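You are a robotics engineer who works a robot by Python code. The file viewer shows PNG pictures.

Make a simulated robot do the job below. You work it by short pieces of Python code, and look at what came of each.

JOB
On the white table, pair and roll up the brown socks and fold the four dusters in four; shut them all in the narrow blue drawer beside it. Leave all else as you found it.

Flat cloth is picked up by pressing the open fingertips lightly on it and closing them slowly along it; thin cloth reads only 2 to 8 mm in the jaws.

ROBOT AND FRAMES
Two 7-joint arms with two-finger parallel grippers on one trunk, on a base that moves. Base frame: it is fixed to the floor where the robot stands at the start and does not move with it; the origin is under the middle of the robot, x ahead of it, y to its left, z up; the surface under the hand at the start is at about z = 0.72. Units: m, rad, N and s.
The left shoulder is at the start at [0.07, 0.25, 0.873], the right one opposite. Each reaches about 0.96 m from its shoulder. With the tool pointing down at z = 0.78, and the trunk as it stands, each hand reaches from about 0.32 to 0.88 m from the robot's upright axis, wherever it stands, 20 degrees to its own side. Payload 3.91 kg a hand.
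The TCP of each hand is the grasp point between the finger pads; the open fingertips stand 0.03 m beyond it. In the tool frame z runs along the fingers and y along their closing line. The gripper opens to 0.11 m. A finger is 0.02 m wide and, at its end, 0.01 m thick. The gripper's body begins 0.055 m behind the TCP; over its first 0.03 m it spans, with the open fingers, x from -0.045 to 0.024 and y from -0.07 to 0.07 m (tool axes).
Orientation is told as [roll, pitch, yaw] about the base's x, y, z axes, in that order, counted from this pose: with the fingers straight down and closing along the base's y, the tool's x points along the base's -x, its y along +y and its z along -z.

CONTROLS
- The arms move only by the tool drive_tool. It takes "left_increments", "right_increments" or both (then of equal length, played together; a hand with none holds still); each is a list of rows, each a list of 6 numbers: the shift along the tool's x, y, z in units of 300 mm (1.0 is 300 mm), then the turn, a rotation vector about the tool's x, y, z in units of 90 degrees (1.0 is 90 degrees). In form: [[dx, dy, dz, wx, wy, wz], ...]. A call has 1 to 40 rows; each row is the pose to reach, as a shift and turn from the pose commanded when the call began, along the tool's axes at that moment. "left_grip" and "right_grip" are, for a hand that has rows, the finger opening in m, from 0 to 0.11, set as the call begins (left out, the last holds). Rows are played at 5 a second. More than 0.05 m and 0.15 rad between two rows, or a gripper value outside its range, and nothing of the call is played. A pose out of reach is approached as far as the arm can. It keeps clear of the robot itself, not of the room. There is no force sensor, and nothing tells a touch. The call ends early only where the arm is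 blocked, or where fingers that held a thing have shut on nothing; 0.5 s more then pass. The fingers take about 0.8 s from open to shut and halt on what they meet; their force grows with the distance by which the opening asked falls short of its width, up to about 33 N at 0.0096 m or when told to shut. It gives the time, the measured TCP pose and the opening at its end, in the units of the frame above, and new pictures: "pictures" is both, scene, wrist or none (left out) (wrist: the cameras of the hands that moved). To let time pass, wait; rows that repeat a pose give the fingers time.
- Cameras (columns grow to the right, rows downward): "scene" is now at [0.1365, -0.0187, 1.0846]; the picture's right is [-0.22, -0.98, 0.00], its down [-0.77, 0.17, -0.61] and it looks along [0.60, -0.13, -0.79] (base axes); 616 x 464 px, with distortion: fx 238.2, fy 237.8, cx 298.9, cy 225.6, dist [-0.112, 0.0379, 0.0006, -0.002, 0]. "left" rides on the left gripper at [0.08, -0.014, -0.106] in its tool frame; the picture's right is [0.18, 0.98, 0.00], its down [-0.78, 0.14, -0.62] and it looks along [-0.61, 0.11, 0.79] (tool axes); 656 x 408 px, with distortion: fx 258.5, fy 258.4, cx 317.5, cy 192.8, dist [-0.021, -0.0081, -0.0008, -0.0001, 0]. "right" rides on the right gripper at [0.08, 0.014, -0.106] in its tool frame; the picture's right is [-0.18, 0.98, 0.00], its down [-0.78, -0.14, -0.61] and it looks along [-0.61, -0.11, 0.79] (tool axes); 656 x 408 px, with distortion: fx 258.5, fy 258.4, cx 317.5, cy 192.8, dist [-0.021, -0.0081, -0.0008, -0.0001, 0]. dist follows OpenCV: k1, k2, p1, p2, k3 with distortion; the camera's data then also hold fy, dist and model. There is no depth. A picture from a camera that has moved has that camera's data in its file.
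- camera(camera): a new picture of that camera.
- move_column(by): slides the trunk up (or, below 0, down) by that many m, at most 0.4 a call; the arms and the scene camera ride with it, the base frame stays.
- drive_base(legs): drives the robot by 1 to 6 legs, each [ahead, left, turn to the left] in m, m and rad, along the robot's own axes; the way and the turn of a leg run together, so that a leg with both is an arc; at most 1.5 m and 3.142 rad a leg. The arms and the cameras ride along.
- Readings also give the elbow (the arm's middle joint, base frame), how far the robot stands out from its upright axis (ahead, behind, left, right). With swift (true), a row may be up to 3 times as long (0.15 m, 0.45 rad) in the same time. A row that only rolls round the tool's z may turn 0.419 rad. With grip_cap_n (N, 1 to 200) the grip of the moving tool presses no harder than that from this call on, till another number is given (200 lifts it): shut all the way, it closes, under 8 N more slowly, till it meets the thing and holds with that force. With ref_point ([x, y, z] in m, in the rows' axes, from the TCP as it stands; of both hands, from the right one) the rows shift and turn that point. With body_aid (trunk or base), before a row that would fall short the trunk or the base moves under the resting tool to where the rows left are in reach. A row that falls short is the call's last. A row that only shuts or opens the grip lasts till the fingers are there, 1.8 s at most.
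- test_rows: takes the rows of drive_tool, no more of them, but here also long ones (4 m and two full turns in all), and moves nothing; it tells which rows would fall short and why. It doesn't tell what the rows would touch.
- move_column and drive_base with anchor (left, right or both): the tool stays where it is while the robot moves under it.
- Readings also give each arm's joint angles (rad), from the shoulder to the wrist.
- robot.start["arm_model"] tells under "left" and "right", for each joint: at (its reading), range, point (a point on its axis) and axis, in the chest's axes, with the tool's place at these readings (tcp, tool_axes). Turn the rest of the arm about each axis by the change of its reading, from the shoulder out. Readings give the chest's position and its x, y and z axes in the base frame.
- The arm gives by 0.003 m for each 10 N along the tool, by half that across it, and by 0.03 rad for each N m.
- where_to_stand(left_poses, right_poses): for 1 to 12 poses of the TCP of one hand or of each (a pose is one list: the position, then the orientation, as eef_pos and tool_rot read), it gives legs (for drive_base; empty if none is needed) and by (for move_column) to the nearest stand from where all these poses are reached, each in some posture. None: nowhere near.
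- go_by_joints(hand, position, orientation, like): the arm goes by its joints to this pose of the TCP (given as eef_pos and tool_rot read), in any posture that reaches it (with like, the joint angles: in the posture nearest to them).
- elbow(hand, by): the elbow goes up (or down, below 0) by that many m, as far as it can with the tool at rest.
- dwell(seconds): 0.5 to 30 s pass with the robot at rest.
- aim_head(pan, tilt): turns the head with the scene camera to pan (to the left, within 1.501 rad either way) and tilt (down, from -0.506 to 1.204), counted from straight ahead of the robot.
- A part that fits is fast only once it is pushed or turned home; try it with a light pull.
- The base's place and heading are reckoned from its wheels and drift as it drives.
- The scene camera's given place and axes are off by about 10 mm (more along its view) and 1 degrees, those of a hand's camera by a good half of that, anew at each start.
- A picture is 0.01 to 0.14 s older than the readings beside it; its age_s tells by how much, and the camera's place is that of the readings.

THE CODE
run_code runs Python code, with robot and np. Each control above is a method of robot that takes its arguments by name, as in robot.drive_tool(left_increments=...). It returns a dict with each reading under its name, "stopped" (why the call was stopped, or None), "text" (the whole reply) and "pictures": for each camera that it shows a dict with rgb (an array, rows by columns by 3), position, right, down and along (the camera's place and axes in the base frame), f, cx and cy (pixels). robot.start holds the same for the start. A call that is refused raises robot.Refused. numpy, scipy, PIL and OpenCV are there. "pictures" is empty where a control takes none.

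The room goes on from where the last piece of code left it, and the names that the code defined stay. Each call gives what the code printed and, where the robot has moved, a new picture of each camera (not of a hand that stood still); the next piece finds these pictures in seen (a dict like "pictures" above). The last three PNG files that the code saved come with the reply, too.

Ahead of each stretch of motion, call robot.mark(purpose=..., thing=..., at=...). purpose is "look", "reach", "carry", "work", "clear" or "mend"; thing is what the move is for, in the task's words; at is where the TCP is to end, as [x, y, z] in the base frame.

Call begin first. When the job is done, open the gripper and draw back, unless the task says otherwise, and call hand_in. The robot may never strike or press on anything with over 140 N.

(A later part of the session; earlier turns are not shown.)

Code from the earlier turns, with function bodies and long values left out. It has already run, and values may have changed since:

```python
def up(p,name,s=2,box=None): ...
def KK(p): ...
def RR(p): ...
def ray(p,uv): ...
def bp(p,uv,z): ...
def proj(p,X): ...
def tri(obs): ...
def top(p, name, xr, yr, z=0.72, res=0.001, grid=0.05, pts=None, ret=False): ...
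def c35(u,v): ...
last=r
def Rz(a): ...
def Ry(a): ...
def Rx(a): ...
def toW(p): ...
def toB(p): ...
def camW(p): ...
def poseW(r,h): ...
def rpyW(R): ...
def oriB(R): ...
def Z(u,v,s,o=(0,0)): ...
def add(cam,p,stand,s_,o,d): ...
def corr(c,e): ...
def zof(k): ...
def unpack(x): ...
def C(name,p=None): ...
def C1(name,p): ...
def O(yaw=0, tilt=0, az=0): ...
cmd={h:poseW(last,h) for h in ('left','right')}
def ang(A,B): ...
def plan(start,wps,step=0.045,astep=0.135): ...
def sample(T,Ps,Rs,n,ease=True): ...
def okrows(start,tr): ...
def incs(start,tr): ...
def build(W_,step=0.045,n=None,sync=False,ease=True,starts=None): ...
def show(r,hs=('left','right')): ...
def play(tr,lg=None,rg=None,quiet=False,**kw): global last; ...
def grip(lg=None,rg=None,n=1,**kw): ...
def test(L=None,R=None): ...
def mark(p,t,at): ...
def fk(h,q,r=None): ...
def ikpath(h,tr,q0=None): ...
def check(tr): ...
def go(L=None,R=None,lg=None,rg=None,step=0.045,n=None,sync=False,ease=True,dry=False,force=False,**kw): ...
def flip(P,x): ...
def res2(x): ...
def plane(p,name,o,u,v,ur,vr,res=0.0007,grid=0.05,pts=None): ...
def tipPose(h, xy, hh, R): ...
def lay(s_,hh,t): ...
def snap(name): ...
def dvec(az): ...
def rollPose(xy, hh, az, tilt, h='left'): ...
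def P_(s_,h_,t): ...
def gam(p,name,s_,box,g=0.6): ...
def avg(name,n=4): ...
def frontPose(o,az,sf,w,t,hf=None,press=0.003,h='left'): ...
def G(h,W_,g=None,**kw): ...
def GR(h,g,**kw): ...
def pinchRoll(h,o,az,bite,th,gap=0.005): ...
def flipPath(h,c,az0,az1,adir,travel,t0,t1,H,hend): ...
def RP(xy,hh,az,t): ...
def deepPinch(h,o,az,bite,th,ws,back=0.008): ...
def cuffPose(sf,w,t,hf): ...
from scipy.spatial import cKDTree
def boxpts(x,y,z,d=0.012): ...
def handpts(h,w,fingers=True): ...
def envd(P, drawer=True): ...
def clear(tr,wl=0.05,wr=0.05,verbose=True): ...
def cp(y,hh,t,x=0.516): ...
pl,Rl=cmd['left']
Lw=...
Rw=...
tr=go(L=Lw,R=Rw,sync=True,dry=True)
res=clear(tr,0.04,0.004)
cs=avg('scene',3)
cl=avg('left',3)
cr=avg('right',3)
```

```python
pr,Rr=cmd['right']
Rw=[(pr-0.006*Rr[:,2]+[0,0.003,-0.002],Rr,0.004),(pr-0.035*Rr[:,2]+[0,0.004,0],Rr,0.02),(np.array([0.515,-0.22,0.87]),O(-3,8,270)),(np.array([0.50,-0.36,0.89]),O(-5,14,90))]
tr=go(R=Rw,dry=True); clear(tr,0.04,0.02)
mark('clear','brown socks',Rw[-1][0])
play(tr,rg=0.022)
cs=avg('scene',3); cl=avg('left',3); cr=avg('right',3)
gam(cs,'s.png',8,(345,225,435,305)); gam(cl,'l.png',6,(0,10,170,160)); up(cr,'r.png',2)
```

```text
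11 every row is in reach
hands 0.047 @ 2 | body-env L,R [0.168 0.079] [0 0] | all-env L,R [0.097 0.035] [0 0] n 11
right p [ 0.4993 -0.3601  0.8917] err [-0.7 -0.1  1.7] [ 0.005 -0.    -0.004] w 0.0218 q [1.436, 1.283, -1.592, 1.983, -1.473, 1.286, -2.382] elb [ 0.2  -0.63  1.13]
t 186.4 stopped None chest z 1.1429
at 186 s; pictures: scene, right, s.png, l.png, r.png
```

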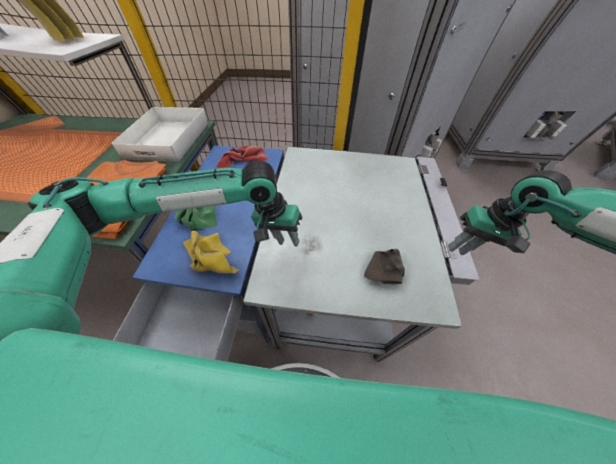

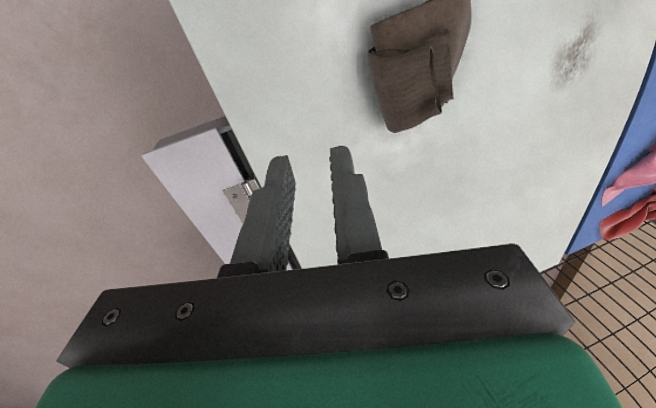

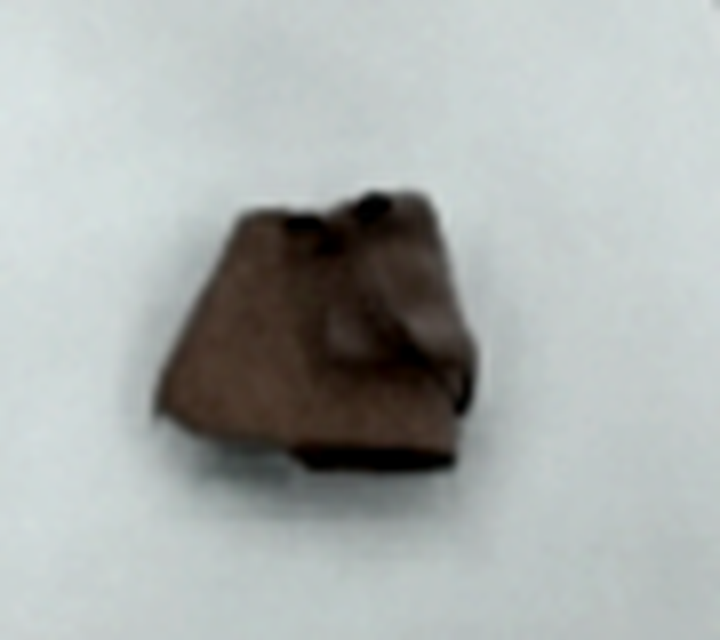

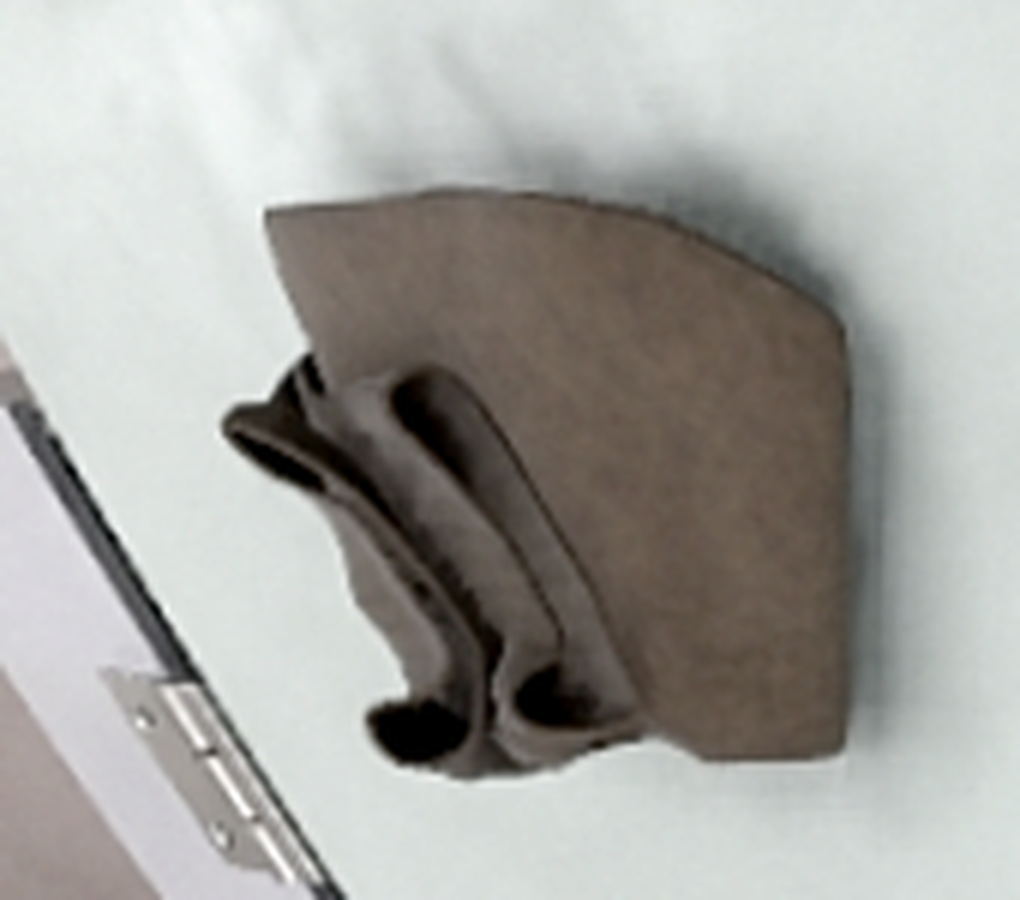

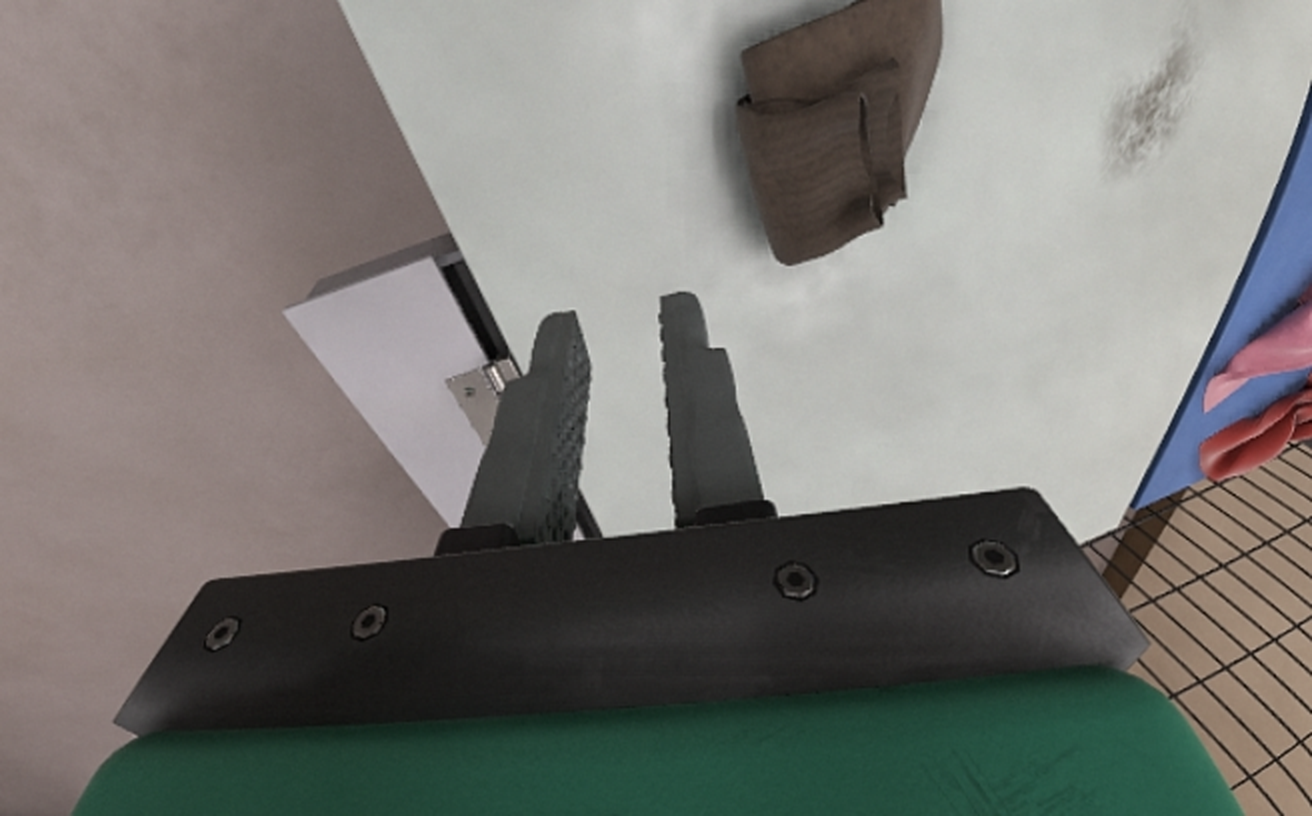

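```python
top(cs,'ts.png',(0.42,0.60),(-0.30,-0.10),z=0.735,res=0.0003,grid=0.02)
top(cr,'tr.png',(0.42,0.60),(-0.30,-0.10),z=0.735,res=0.0003,grid=0.02)
top(cl,'tl.png',(0.42,0.60),(-0.30,-0.10),z=0.735,res=0.0003,grid=0.02)
print(tri([(cl,Z(265,213,6,(0,10))),(cr,Z(742,55,2))]))
print(tri([(cl,Z(228,425,6,(0,10))),(cr,Z(860,95,2))]))
print(tri([(cl,Z(368,715,6,(0,10))),(cr,Z(882,226,2))]))
print(tri([(cl,Z(845,330,6,(0,10))),(cs,Z(160,405,8,(345,225)))]))
```

```text
(array([ 0.4601, -0.2576,  0.7399]), [array([0.3, 1. ]), array([-0.3, -1.3])])
(array([ 0.4837, -0.2264,  0.7792]), [array([-0.1, -0.3]), array([0.1, 0.4])])
(array([ 0.5353, -0.2228,  0.7868]), [array([0. , 3.4]), array([-1.3, -3.8])])
(array([ 0.4773, -0.145 ,  0.7255]), [array([ 0.5, -1.9]), array([ 0.2, -0.6])])
at 186 s; pictures: ts.png, tr.png, tl.png
```

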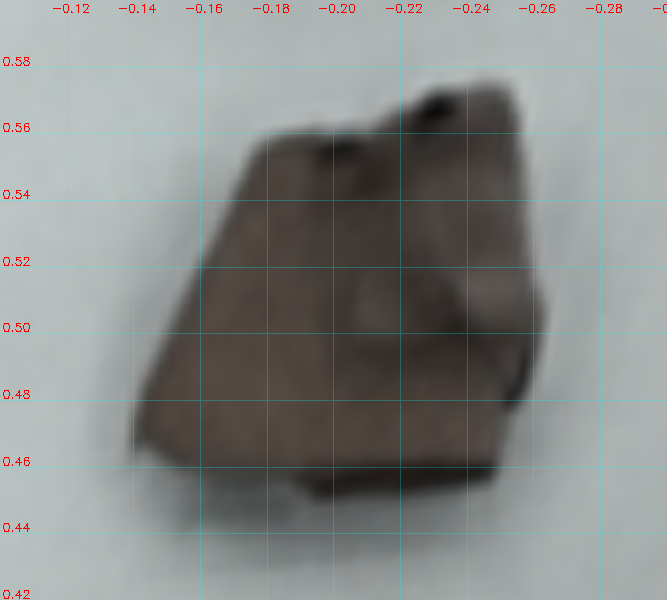

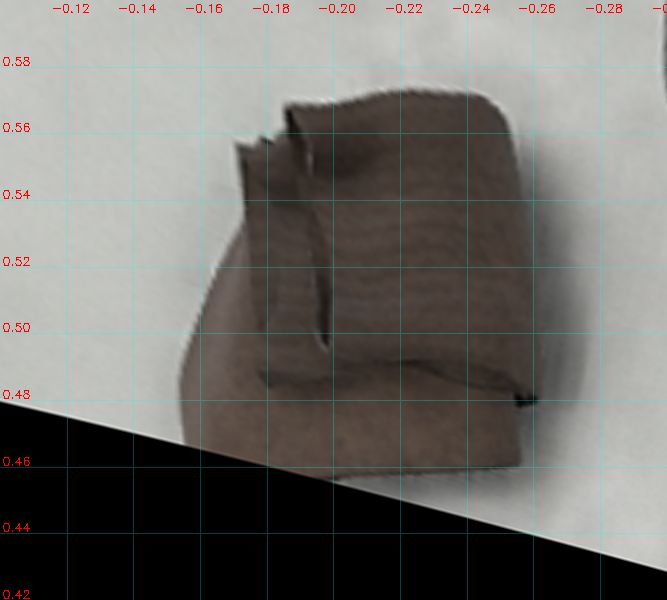

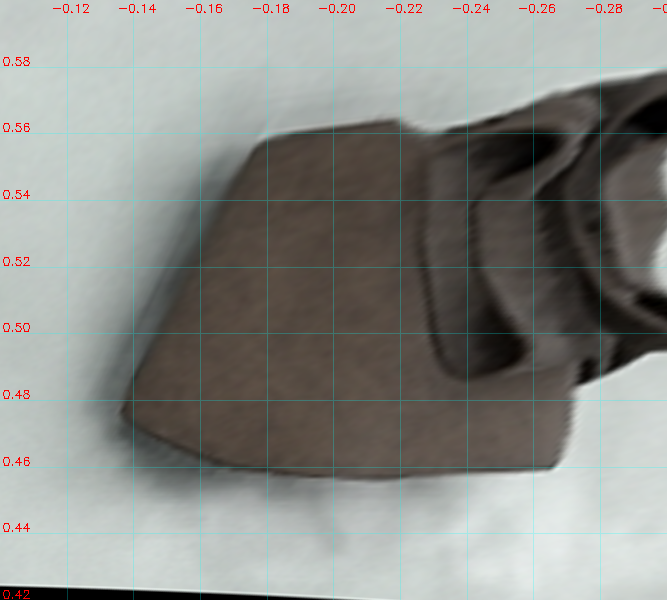

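```python
Rg=O(-9,3,270)
pg=tipPose('left',(0.517,-0.216),0.006,Rg)
Lw=[(np.array([0.512,-0.10,0.865]),O(-9,10,270)),(pg+[0,0.004,0.075],Rg),(pg+[0,-0.001,0.03],Rg,0.03),(pg,Rg,0.015)]
tr=go(L=Lw,dry=True); clear(tr,0.11,0.022)
mark('reach','rolled brown socks',pg)
play(tr,lg=0.11)
cl=avg('left',2); cr=avg('right',2); cs=avg('scene',2)
gam(cs,'s.png',6,(330,200,450,305)); up(cl,'l.png',2); up(cr,'r.png',2)
```

```text
13 every row is in reach
hands 0.042 @ 8 | body-env L,R [0.095 0.196] [12  0] | all-env L,R [0.01  0.133] [12  0] n 13
left p [ 0.5155 -0.2153  0.7614] err [-1.5 -0.9  1.9] [-0.004  0.002  0.002] w 0.1099 q [1.222, -0.182, -1.642, 1.203, 1.258, -1.386, 1.26] elb [0.44 0.16 1.01]
t 189.8 stopped None chest z 1.1413
at 190 s; pictures: scene, left, s.png, l.png, r.png
```

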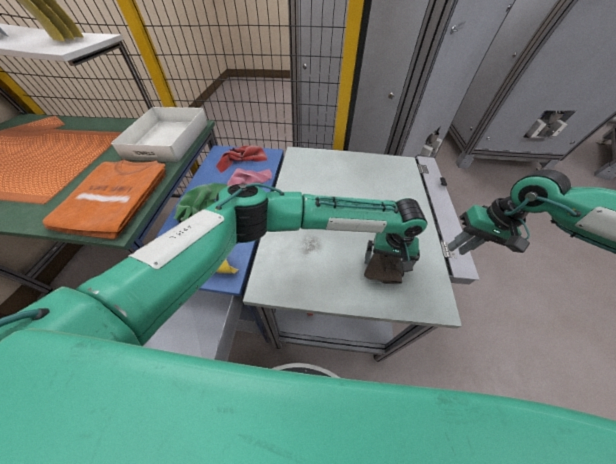

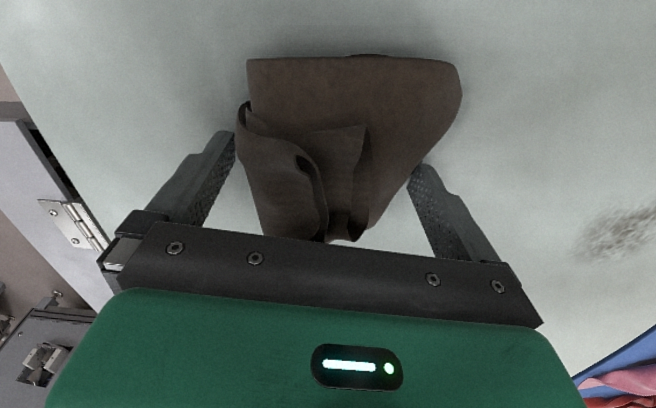

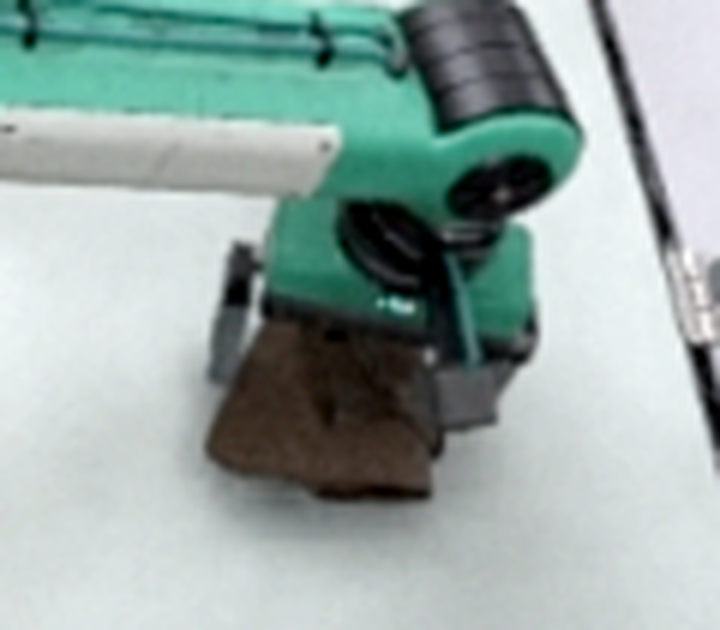

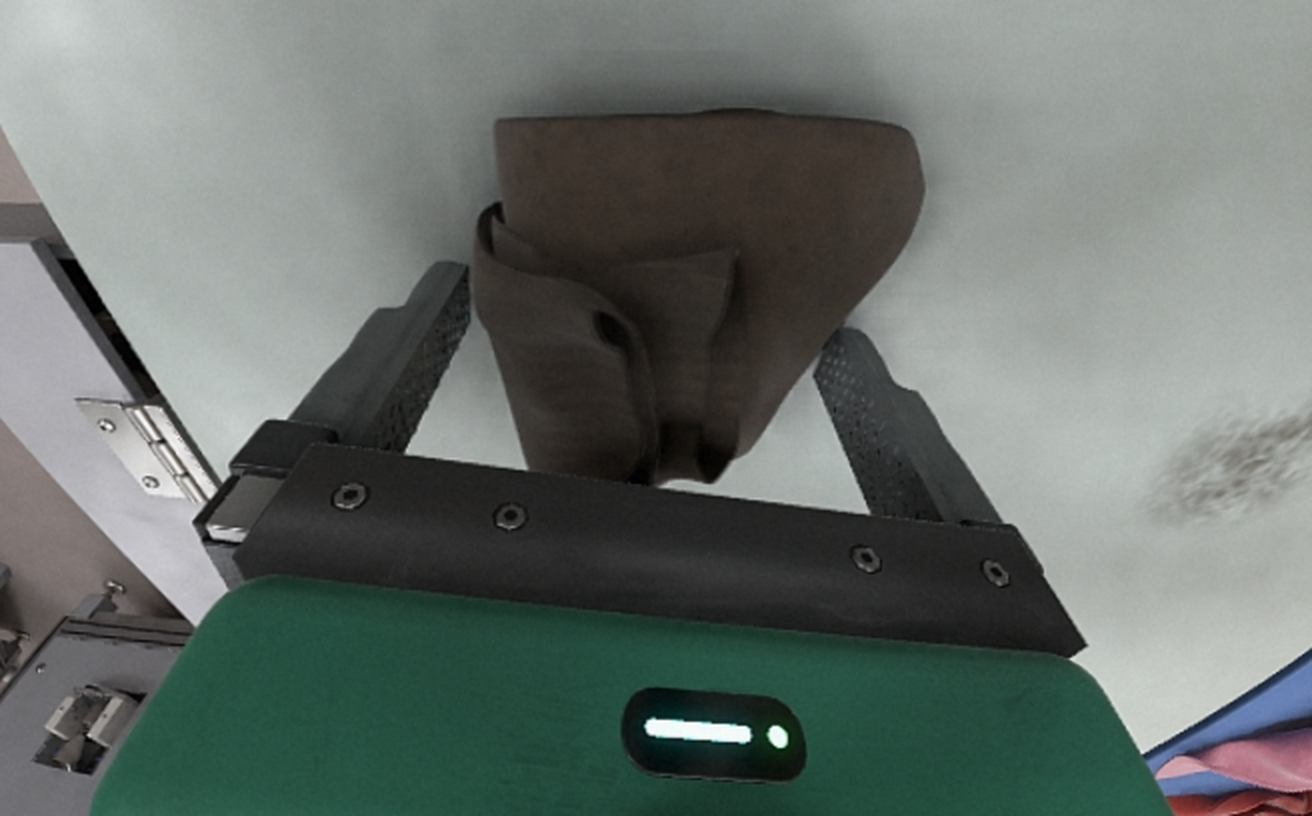

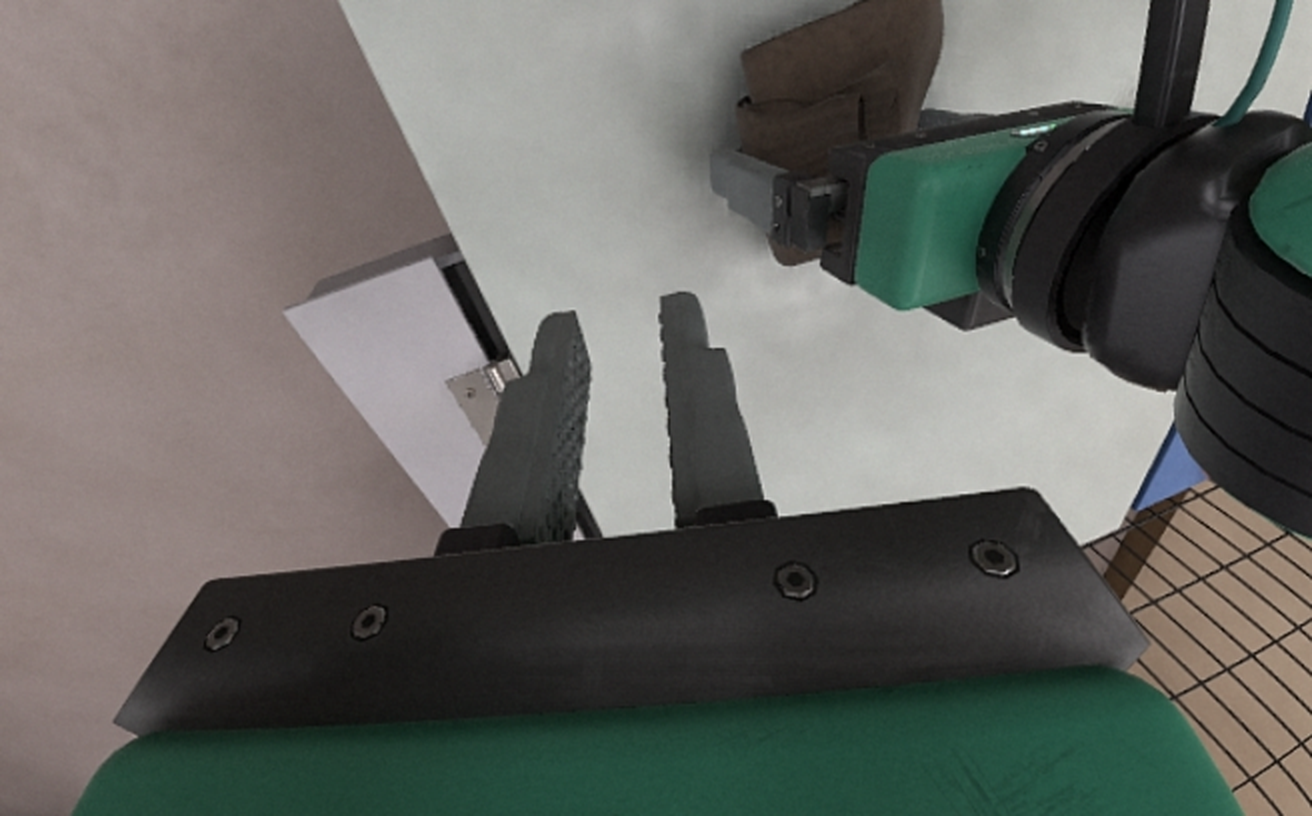

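```python
grip(lg=0.04,grip_cap_n=12)
cl=avg('left',2); cr=avg('right',2); cs=avg('scene',2)
gam(cs,'s.png',6,(330,200,450,305)); gam(cl,'l.png',4,(190,20,470,270)); gam(cr,'r.png',5,(330,0,510,150))
```

```text
left p [ 0.5147 -0.2151  0.7621] err [-2.3 -0.6  2.6] [-0.004 -0.    -0.   ] w 0.0403 q [1.22, -0.178, -1.641, 1.208, 1.253, -1.388, 1.262] elb [0.44 0.16 1.01]
t 195.2 stopped None chest z 1.1413
at 195 s; pictures: scene, left, s.png, l.png, r.png
```

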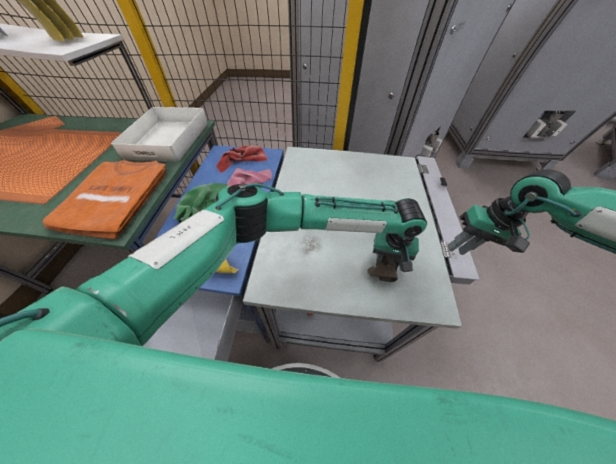

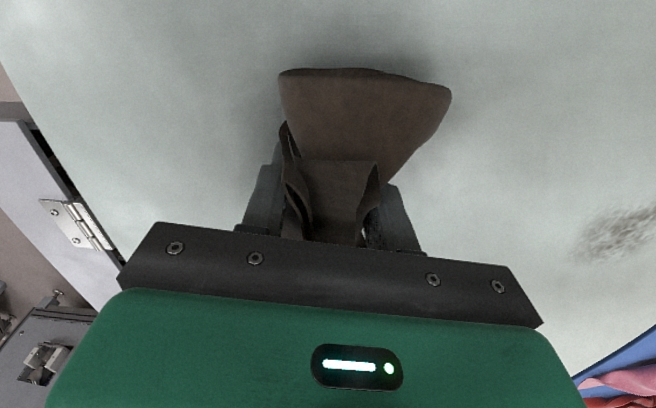

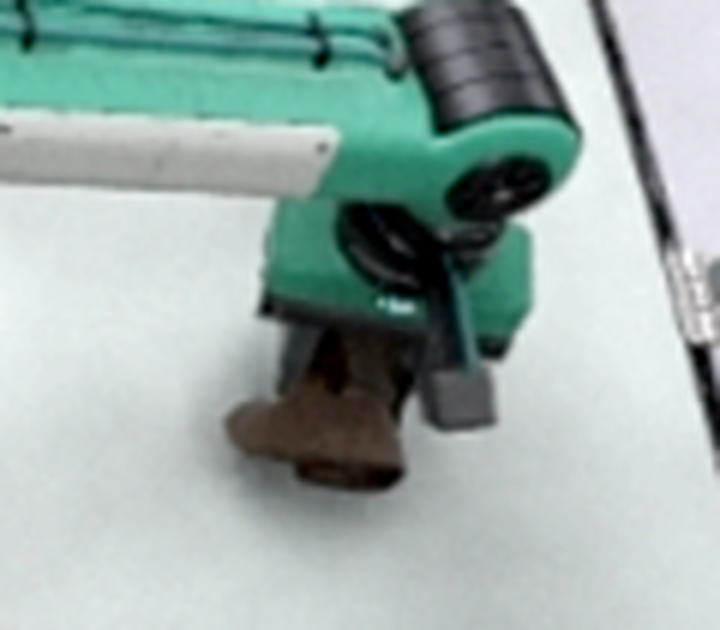

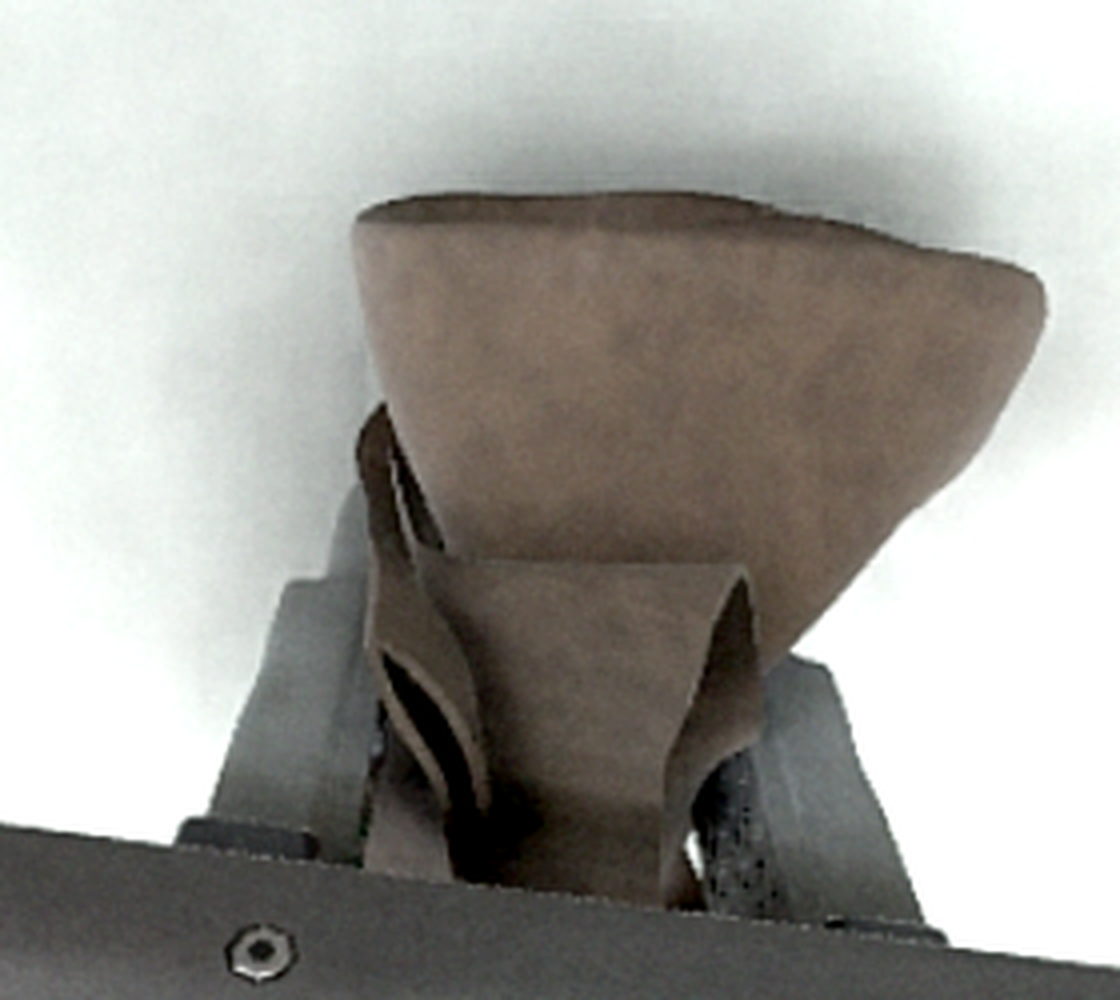

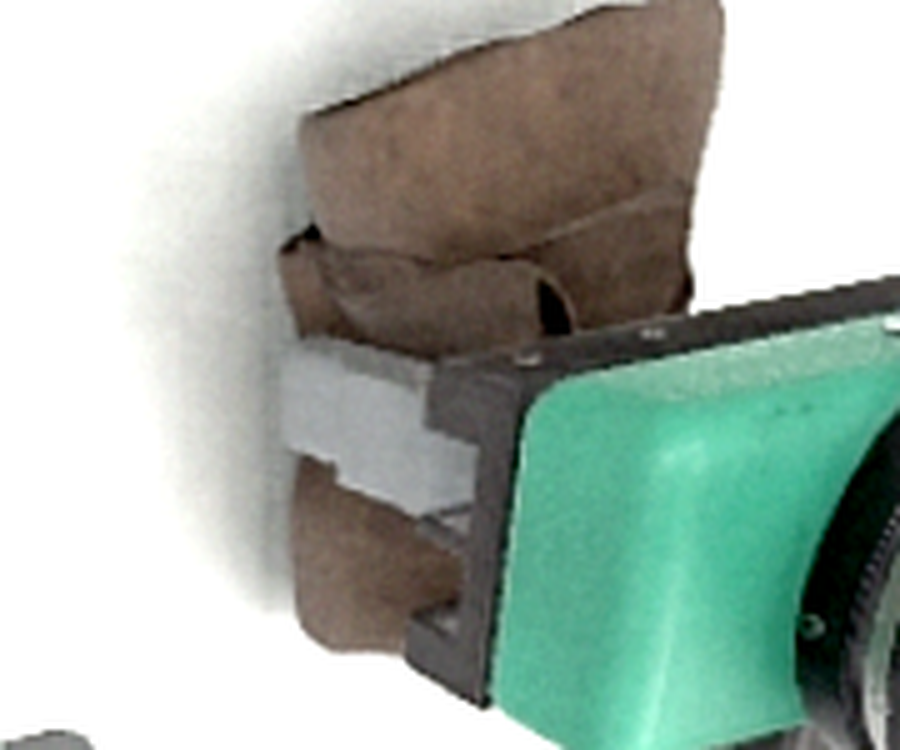

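```python
p0=cmd['left'][0]
Lw=[(p0+[0,0.003,0.05],Rg,0.025),(np.array([0.49,-0.10,0.86]),O(-7,8,270)),(np.array([0.40,0.15,0.86]),O(-3,15,270)),(np.array([0.315,0.31,0.82]),O(0,24,270)),(np.array([0.31,0.32,0.76]),O(0,28,270))]
Rp=O(0,30,270); pp=np.array([0.31,0.268,0.579+0.022])-0.03*Rp[:,2]
tr=go(L=Lw+[(pp,Rp)],dry=True); clear(tr,0.03,0.022)
grip(lg=0.0,grip_cap_n=12)
wroll=last['left_gripper_width']
cl=snap('left'); gam(cl,'l.png',4,(190,20,470,270))
```

```text
23 every row is in reach
hands 0.045 @ 2 | body-env L,R [0.027 0.196] [22  0] | all-env L,R [0.005 0.133] [22  0] n 23
left p [ 0.5151 -0.2149  0.7624] err [-1.9 -0.5  2.9] [0.001 0.003 0.002] w 0.0241 q [1.22, -0.182, -1.639, 1.203, 1.255, -1.395, 1.258] elb [0.44 0.16 1.01]
t 197.6 stopped None chest z 1.1413
at 198 s; pictures: scene, left, l.png
```

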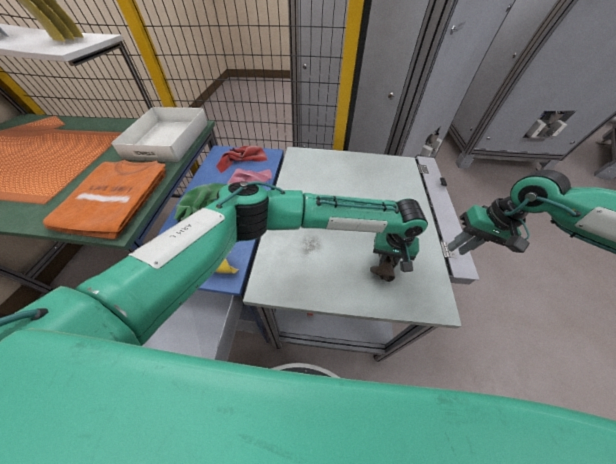

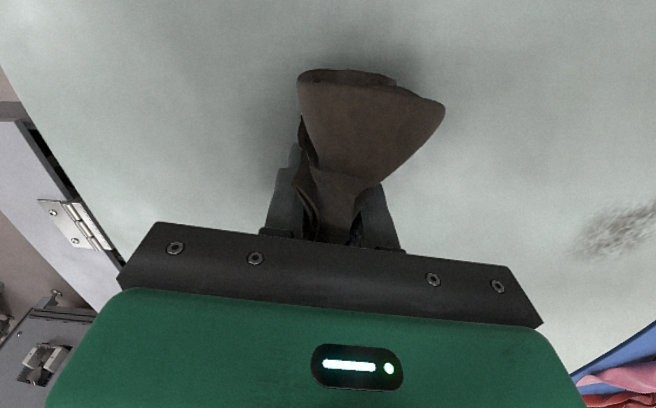

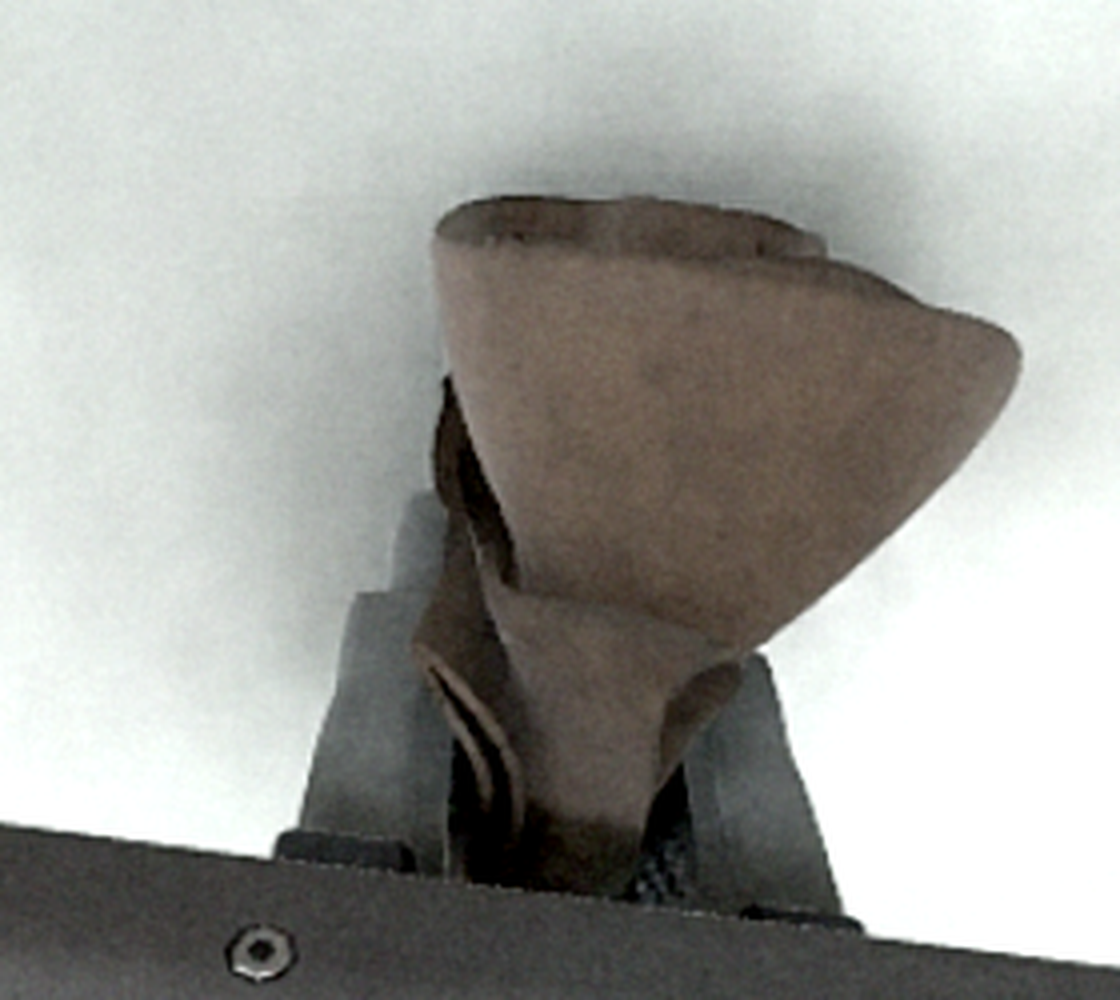

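```python
mark('carry','rolled brown socks into the blue drawer',pp)
go(L=Lw)
cl=avg('left',2); cs=avg('scene',2); cr=avg('right',2)
up(cl,'l.png',2); up(cs,'s.png',4,(80,190,330,390))
top(cl,'tl.png',(0.10,0.45),(0.18,0.58),z=0.692,res=0.0006,grid=0.05)
```

```text
left p [0.309  0.3196 0.7614] err [-1.  -0.4  1.4] [-0.     0.003 -0.002] w 0.0215 q [0.916, 1.536, -1.649, 2.288, 1.482, -0.719, 0.6] elb [0.1  0.65 1.12]
t 203.5 stopped None chest z 1.1421
at 204 s; pictures: scene, left, l.png, s.png, tl.png
```

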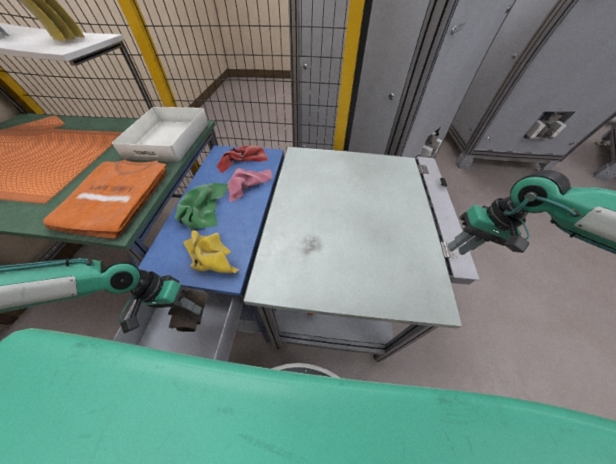

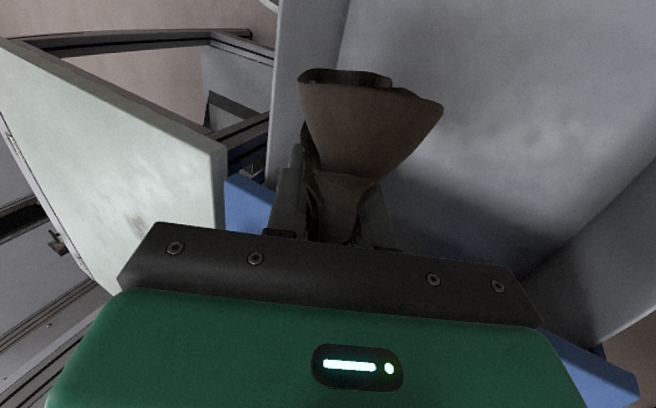

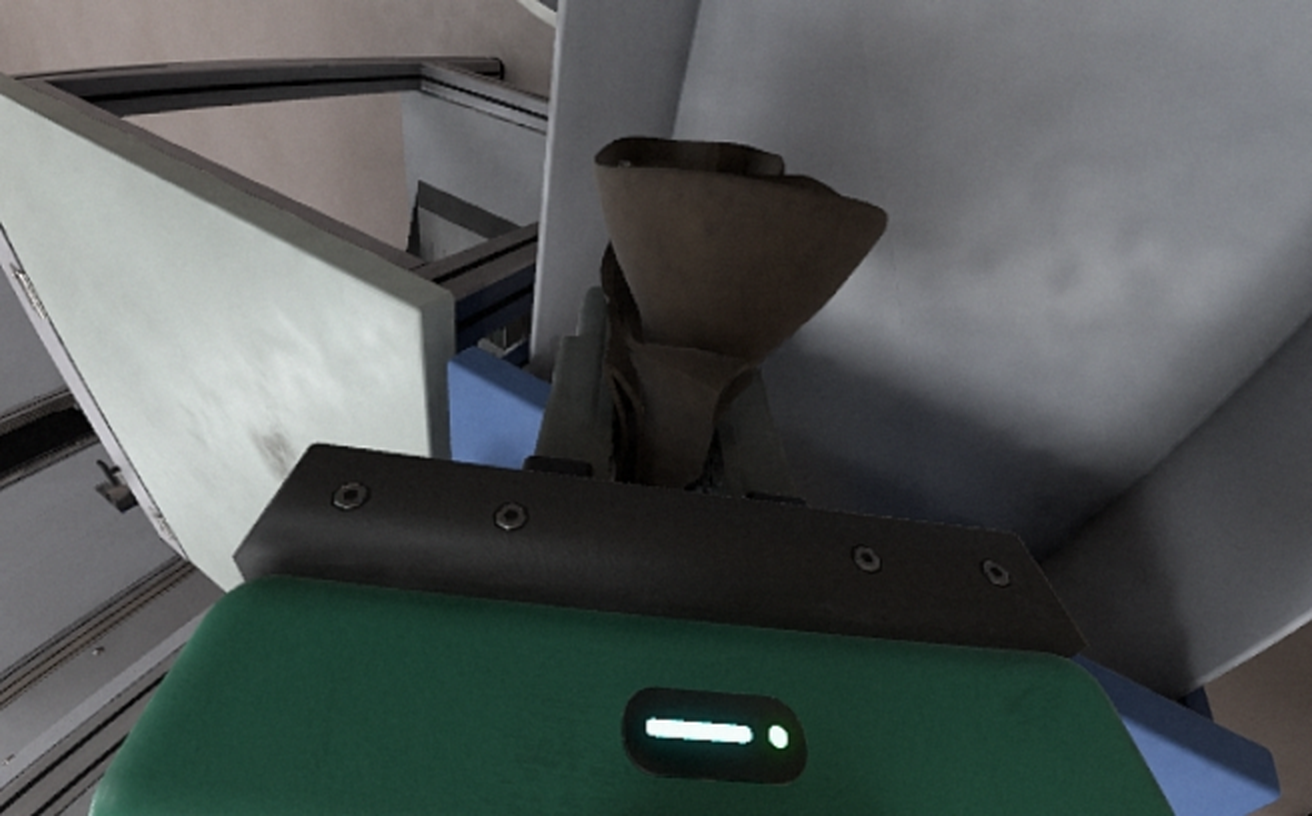

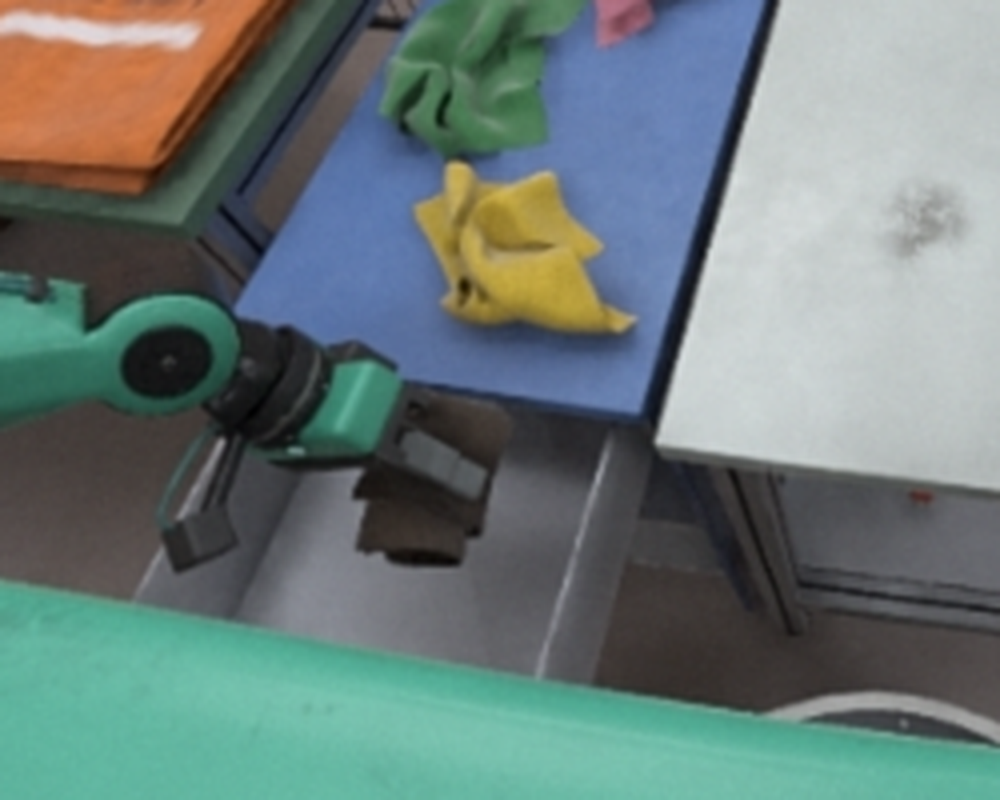

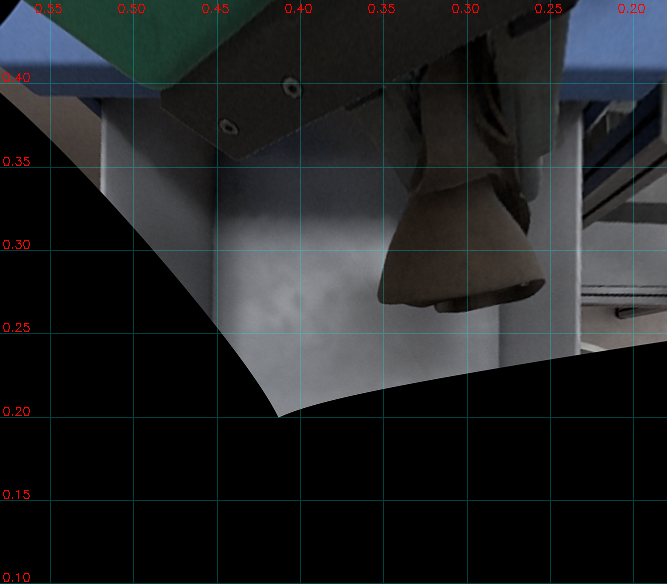

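```python
Rp=O(0,29,270); pp=np.array([0.318,0.266,0.580+0.020])-0.03*Rp[:,2]
go(L=[(pp+[0,0.012,0.06],Rp,0.04),(pp,Rp,0.02)])
cl=snap('left'); up(cl,'l0.png',2)
mark('clear','rolled brown socks',(0.33,0.37,0.78))
p1=pp+[0,0.014,0.002]
go(L=[(p1,Rp)],lg=0.058,n=2,ease=False,quiet=True)
Lw=[(p1+[0,0.018,0.04],O(0,25,270),0.02),(p1+[0,0.04,0.10],O(0,20,270),0.035),(np.array([0.335,0.36,0.80]),O(0,12,270))]
tr=go(L=Lw,dry=True); clear(tr,0.058,0.022); play(tr)
cl=avg('left',3); cs=avg('scene',3)
up(cl,'l.png',2); gam(cs,'s.png',7,(140,280,260,370))
```

```text
left p [0.3169 0.28   0.6269] err [-1.1 -0.5  0.7] [-0.004  0.    -0.003] w 0.0211 q [0.771, 1.234, -1.761, 2.021, 1.265, -0.497, 0.714] elb [0.17 0.62 1.03]
t 205.4 stopped None chest z 1.1428
7 every row is in reach
hands 0.622 @ 5 | body-env L,R [0.02  0.196] [0 0] | all-env L,R [0.008 0.133] [0 0] n 7
left p [0.3345 0.3598 0.8012] err [-0.5 -0.2  1.2] [-0.004  0.    -0.003] w 0.0581 q [0.998, 1.552, -1.532, 2.337, 1.332, -1.044, 0.787] elb [0.09 0.65 1.13]
t 208.3 stopped None chest z 1.1428
at 208 s; pictures: scene, left, l0.png, l.png, s.png
```

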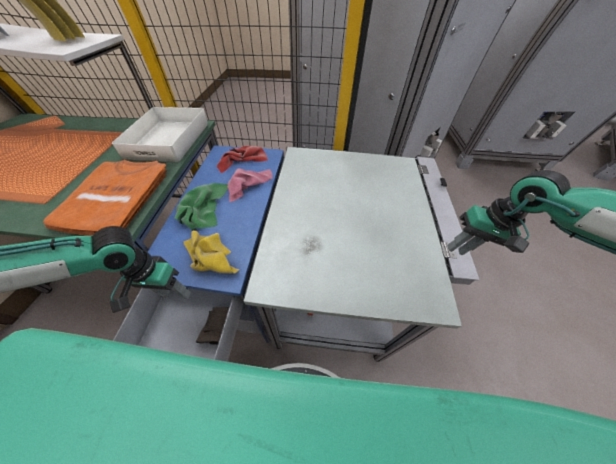

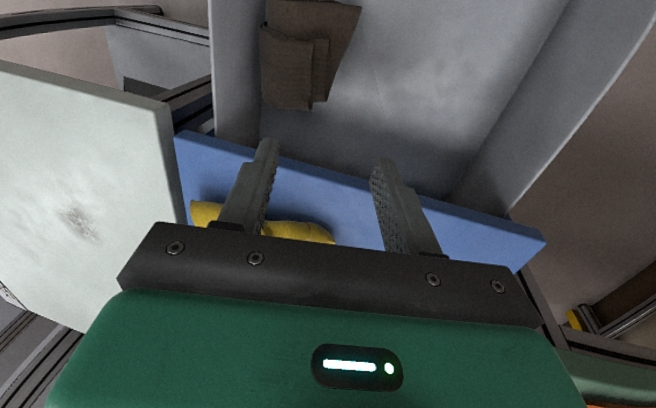

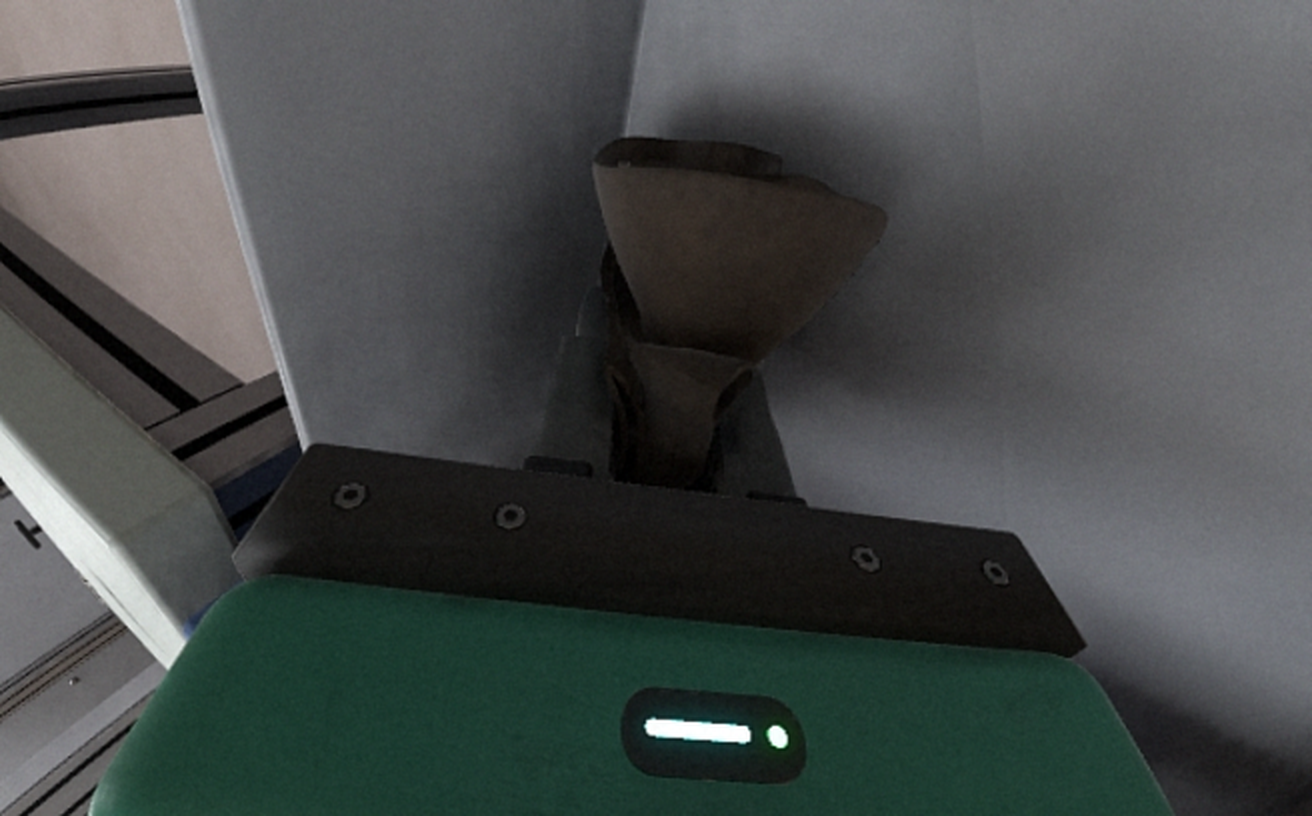

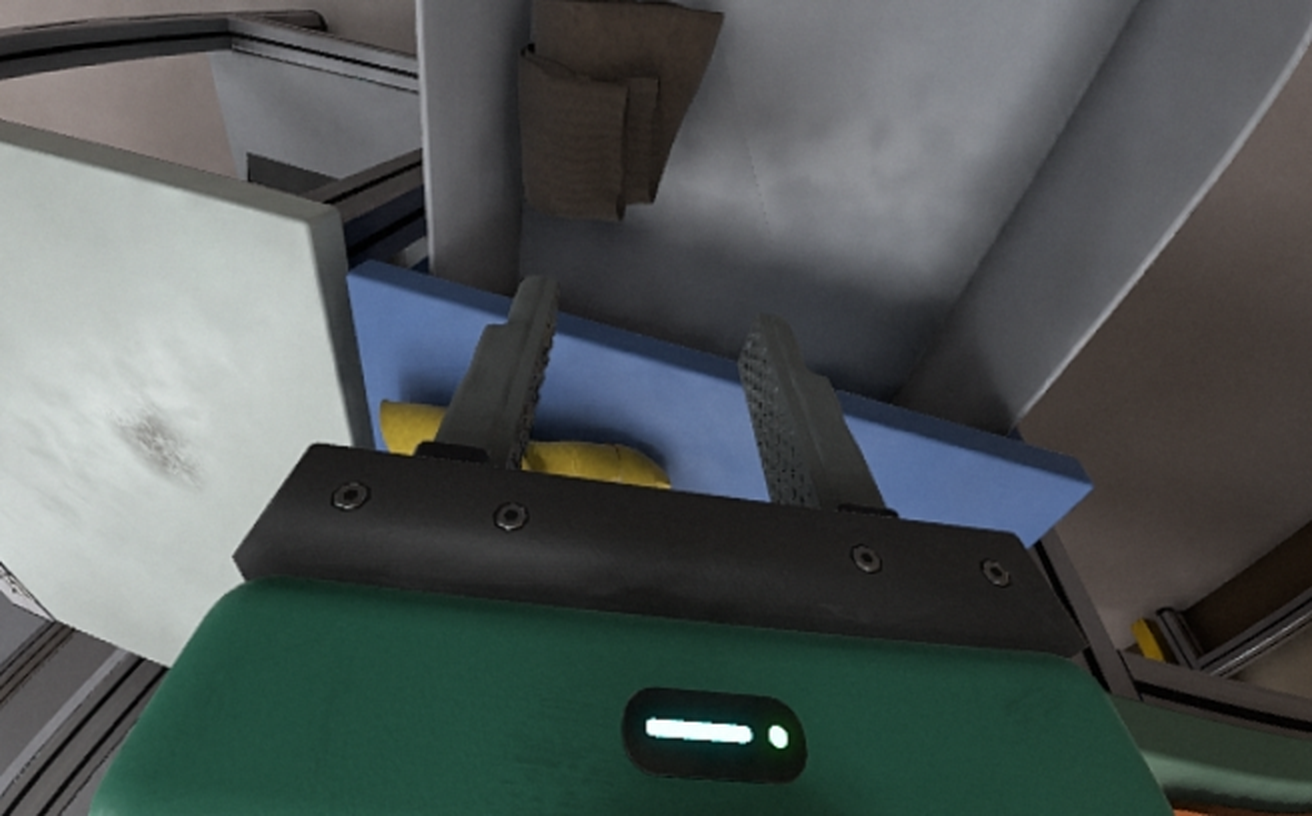

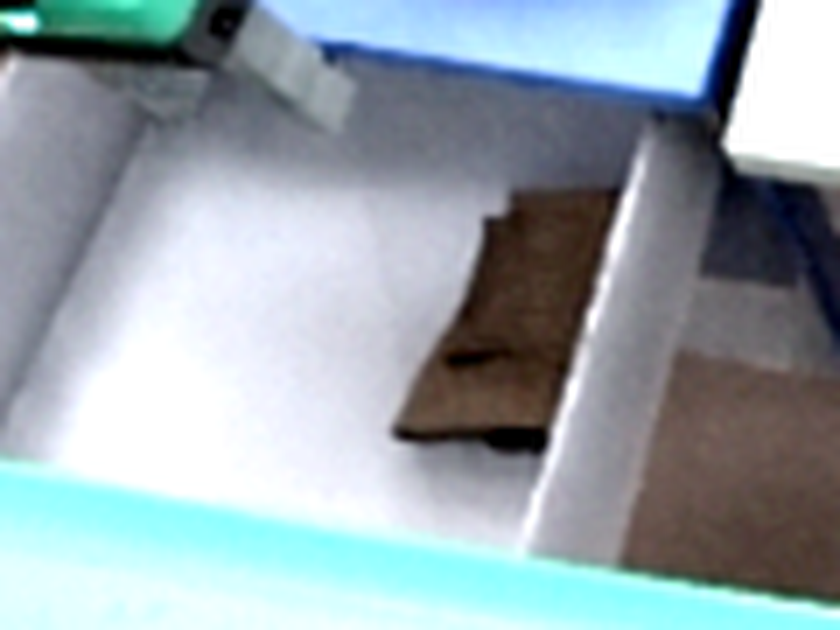

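```python
cs=avg('scene',6)
top(cs,'ts.png',(0.40,0.62),(0.20,0.50),z=0.722,res=0.0003,grid=0.02)
top(cs,'ts2.png',(0.38,1.12),(0.18,0.60),z=0.722,res=0.0007,grid=0.05)
top(cl,'tl.png',(0.22,0.42),(0.20,0.40),z=0.615,res=0.0004,grid=0.02)
```

```text
at 208 s; pictures: ts.png, ts2.png, tl.png
```

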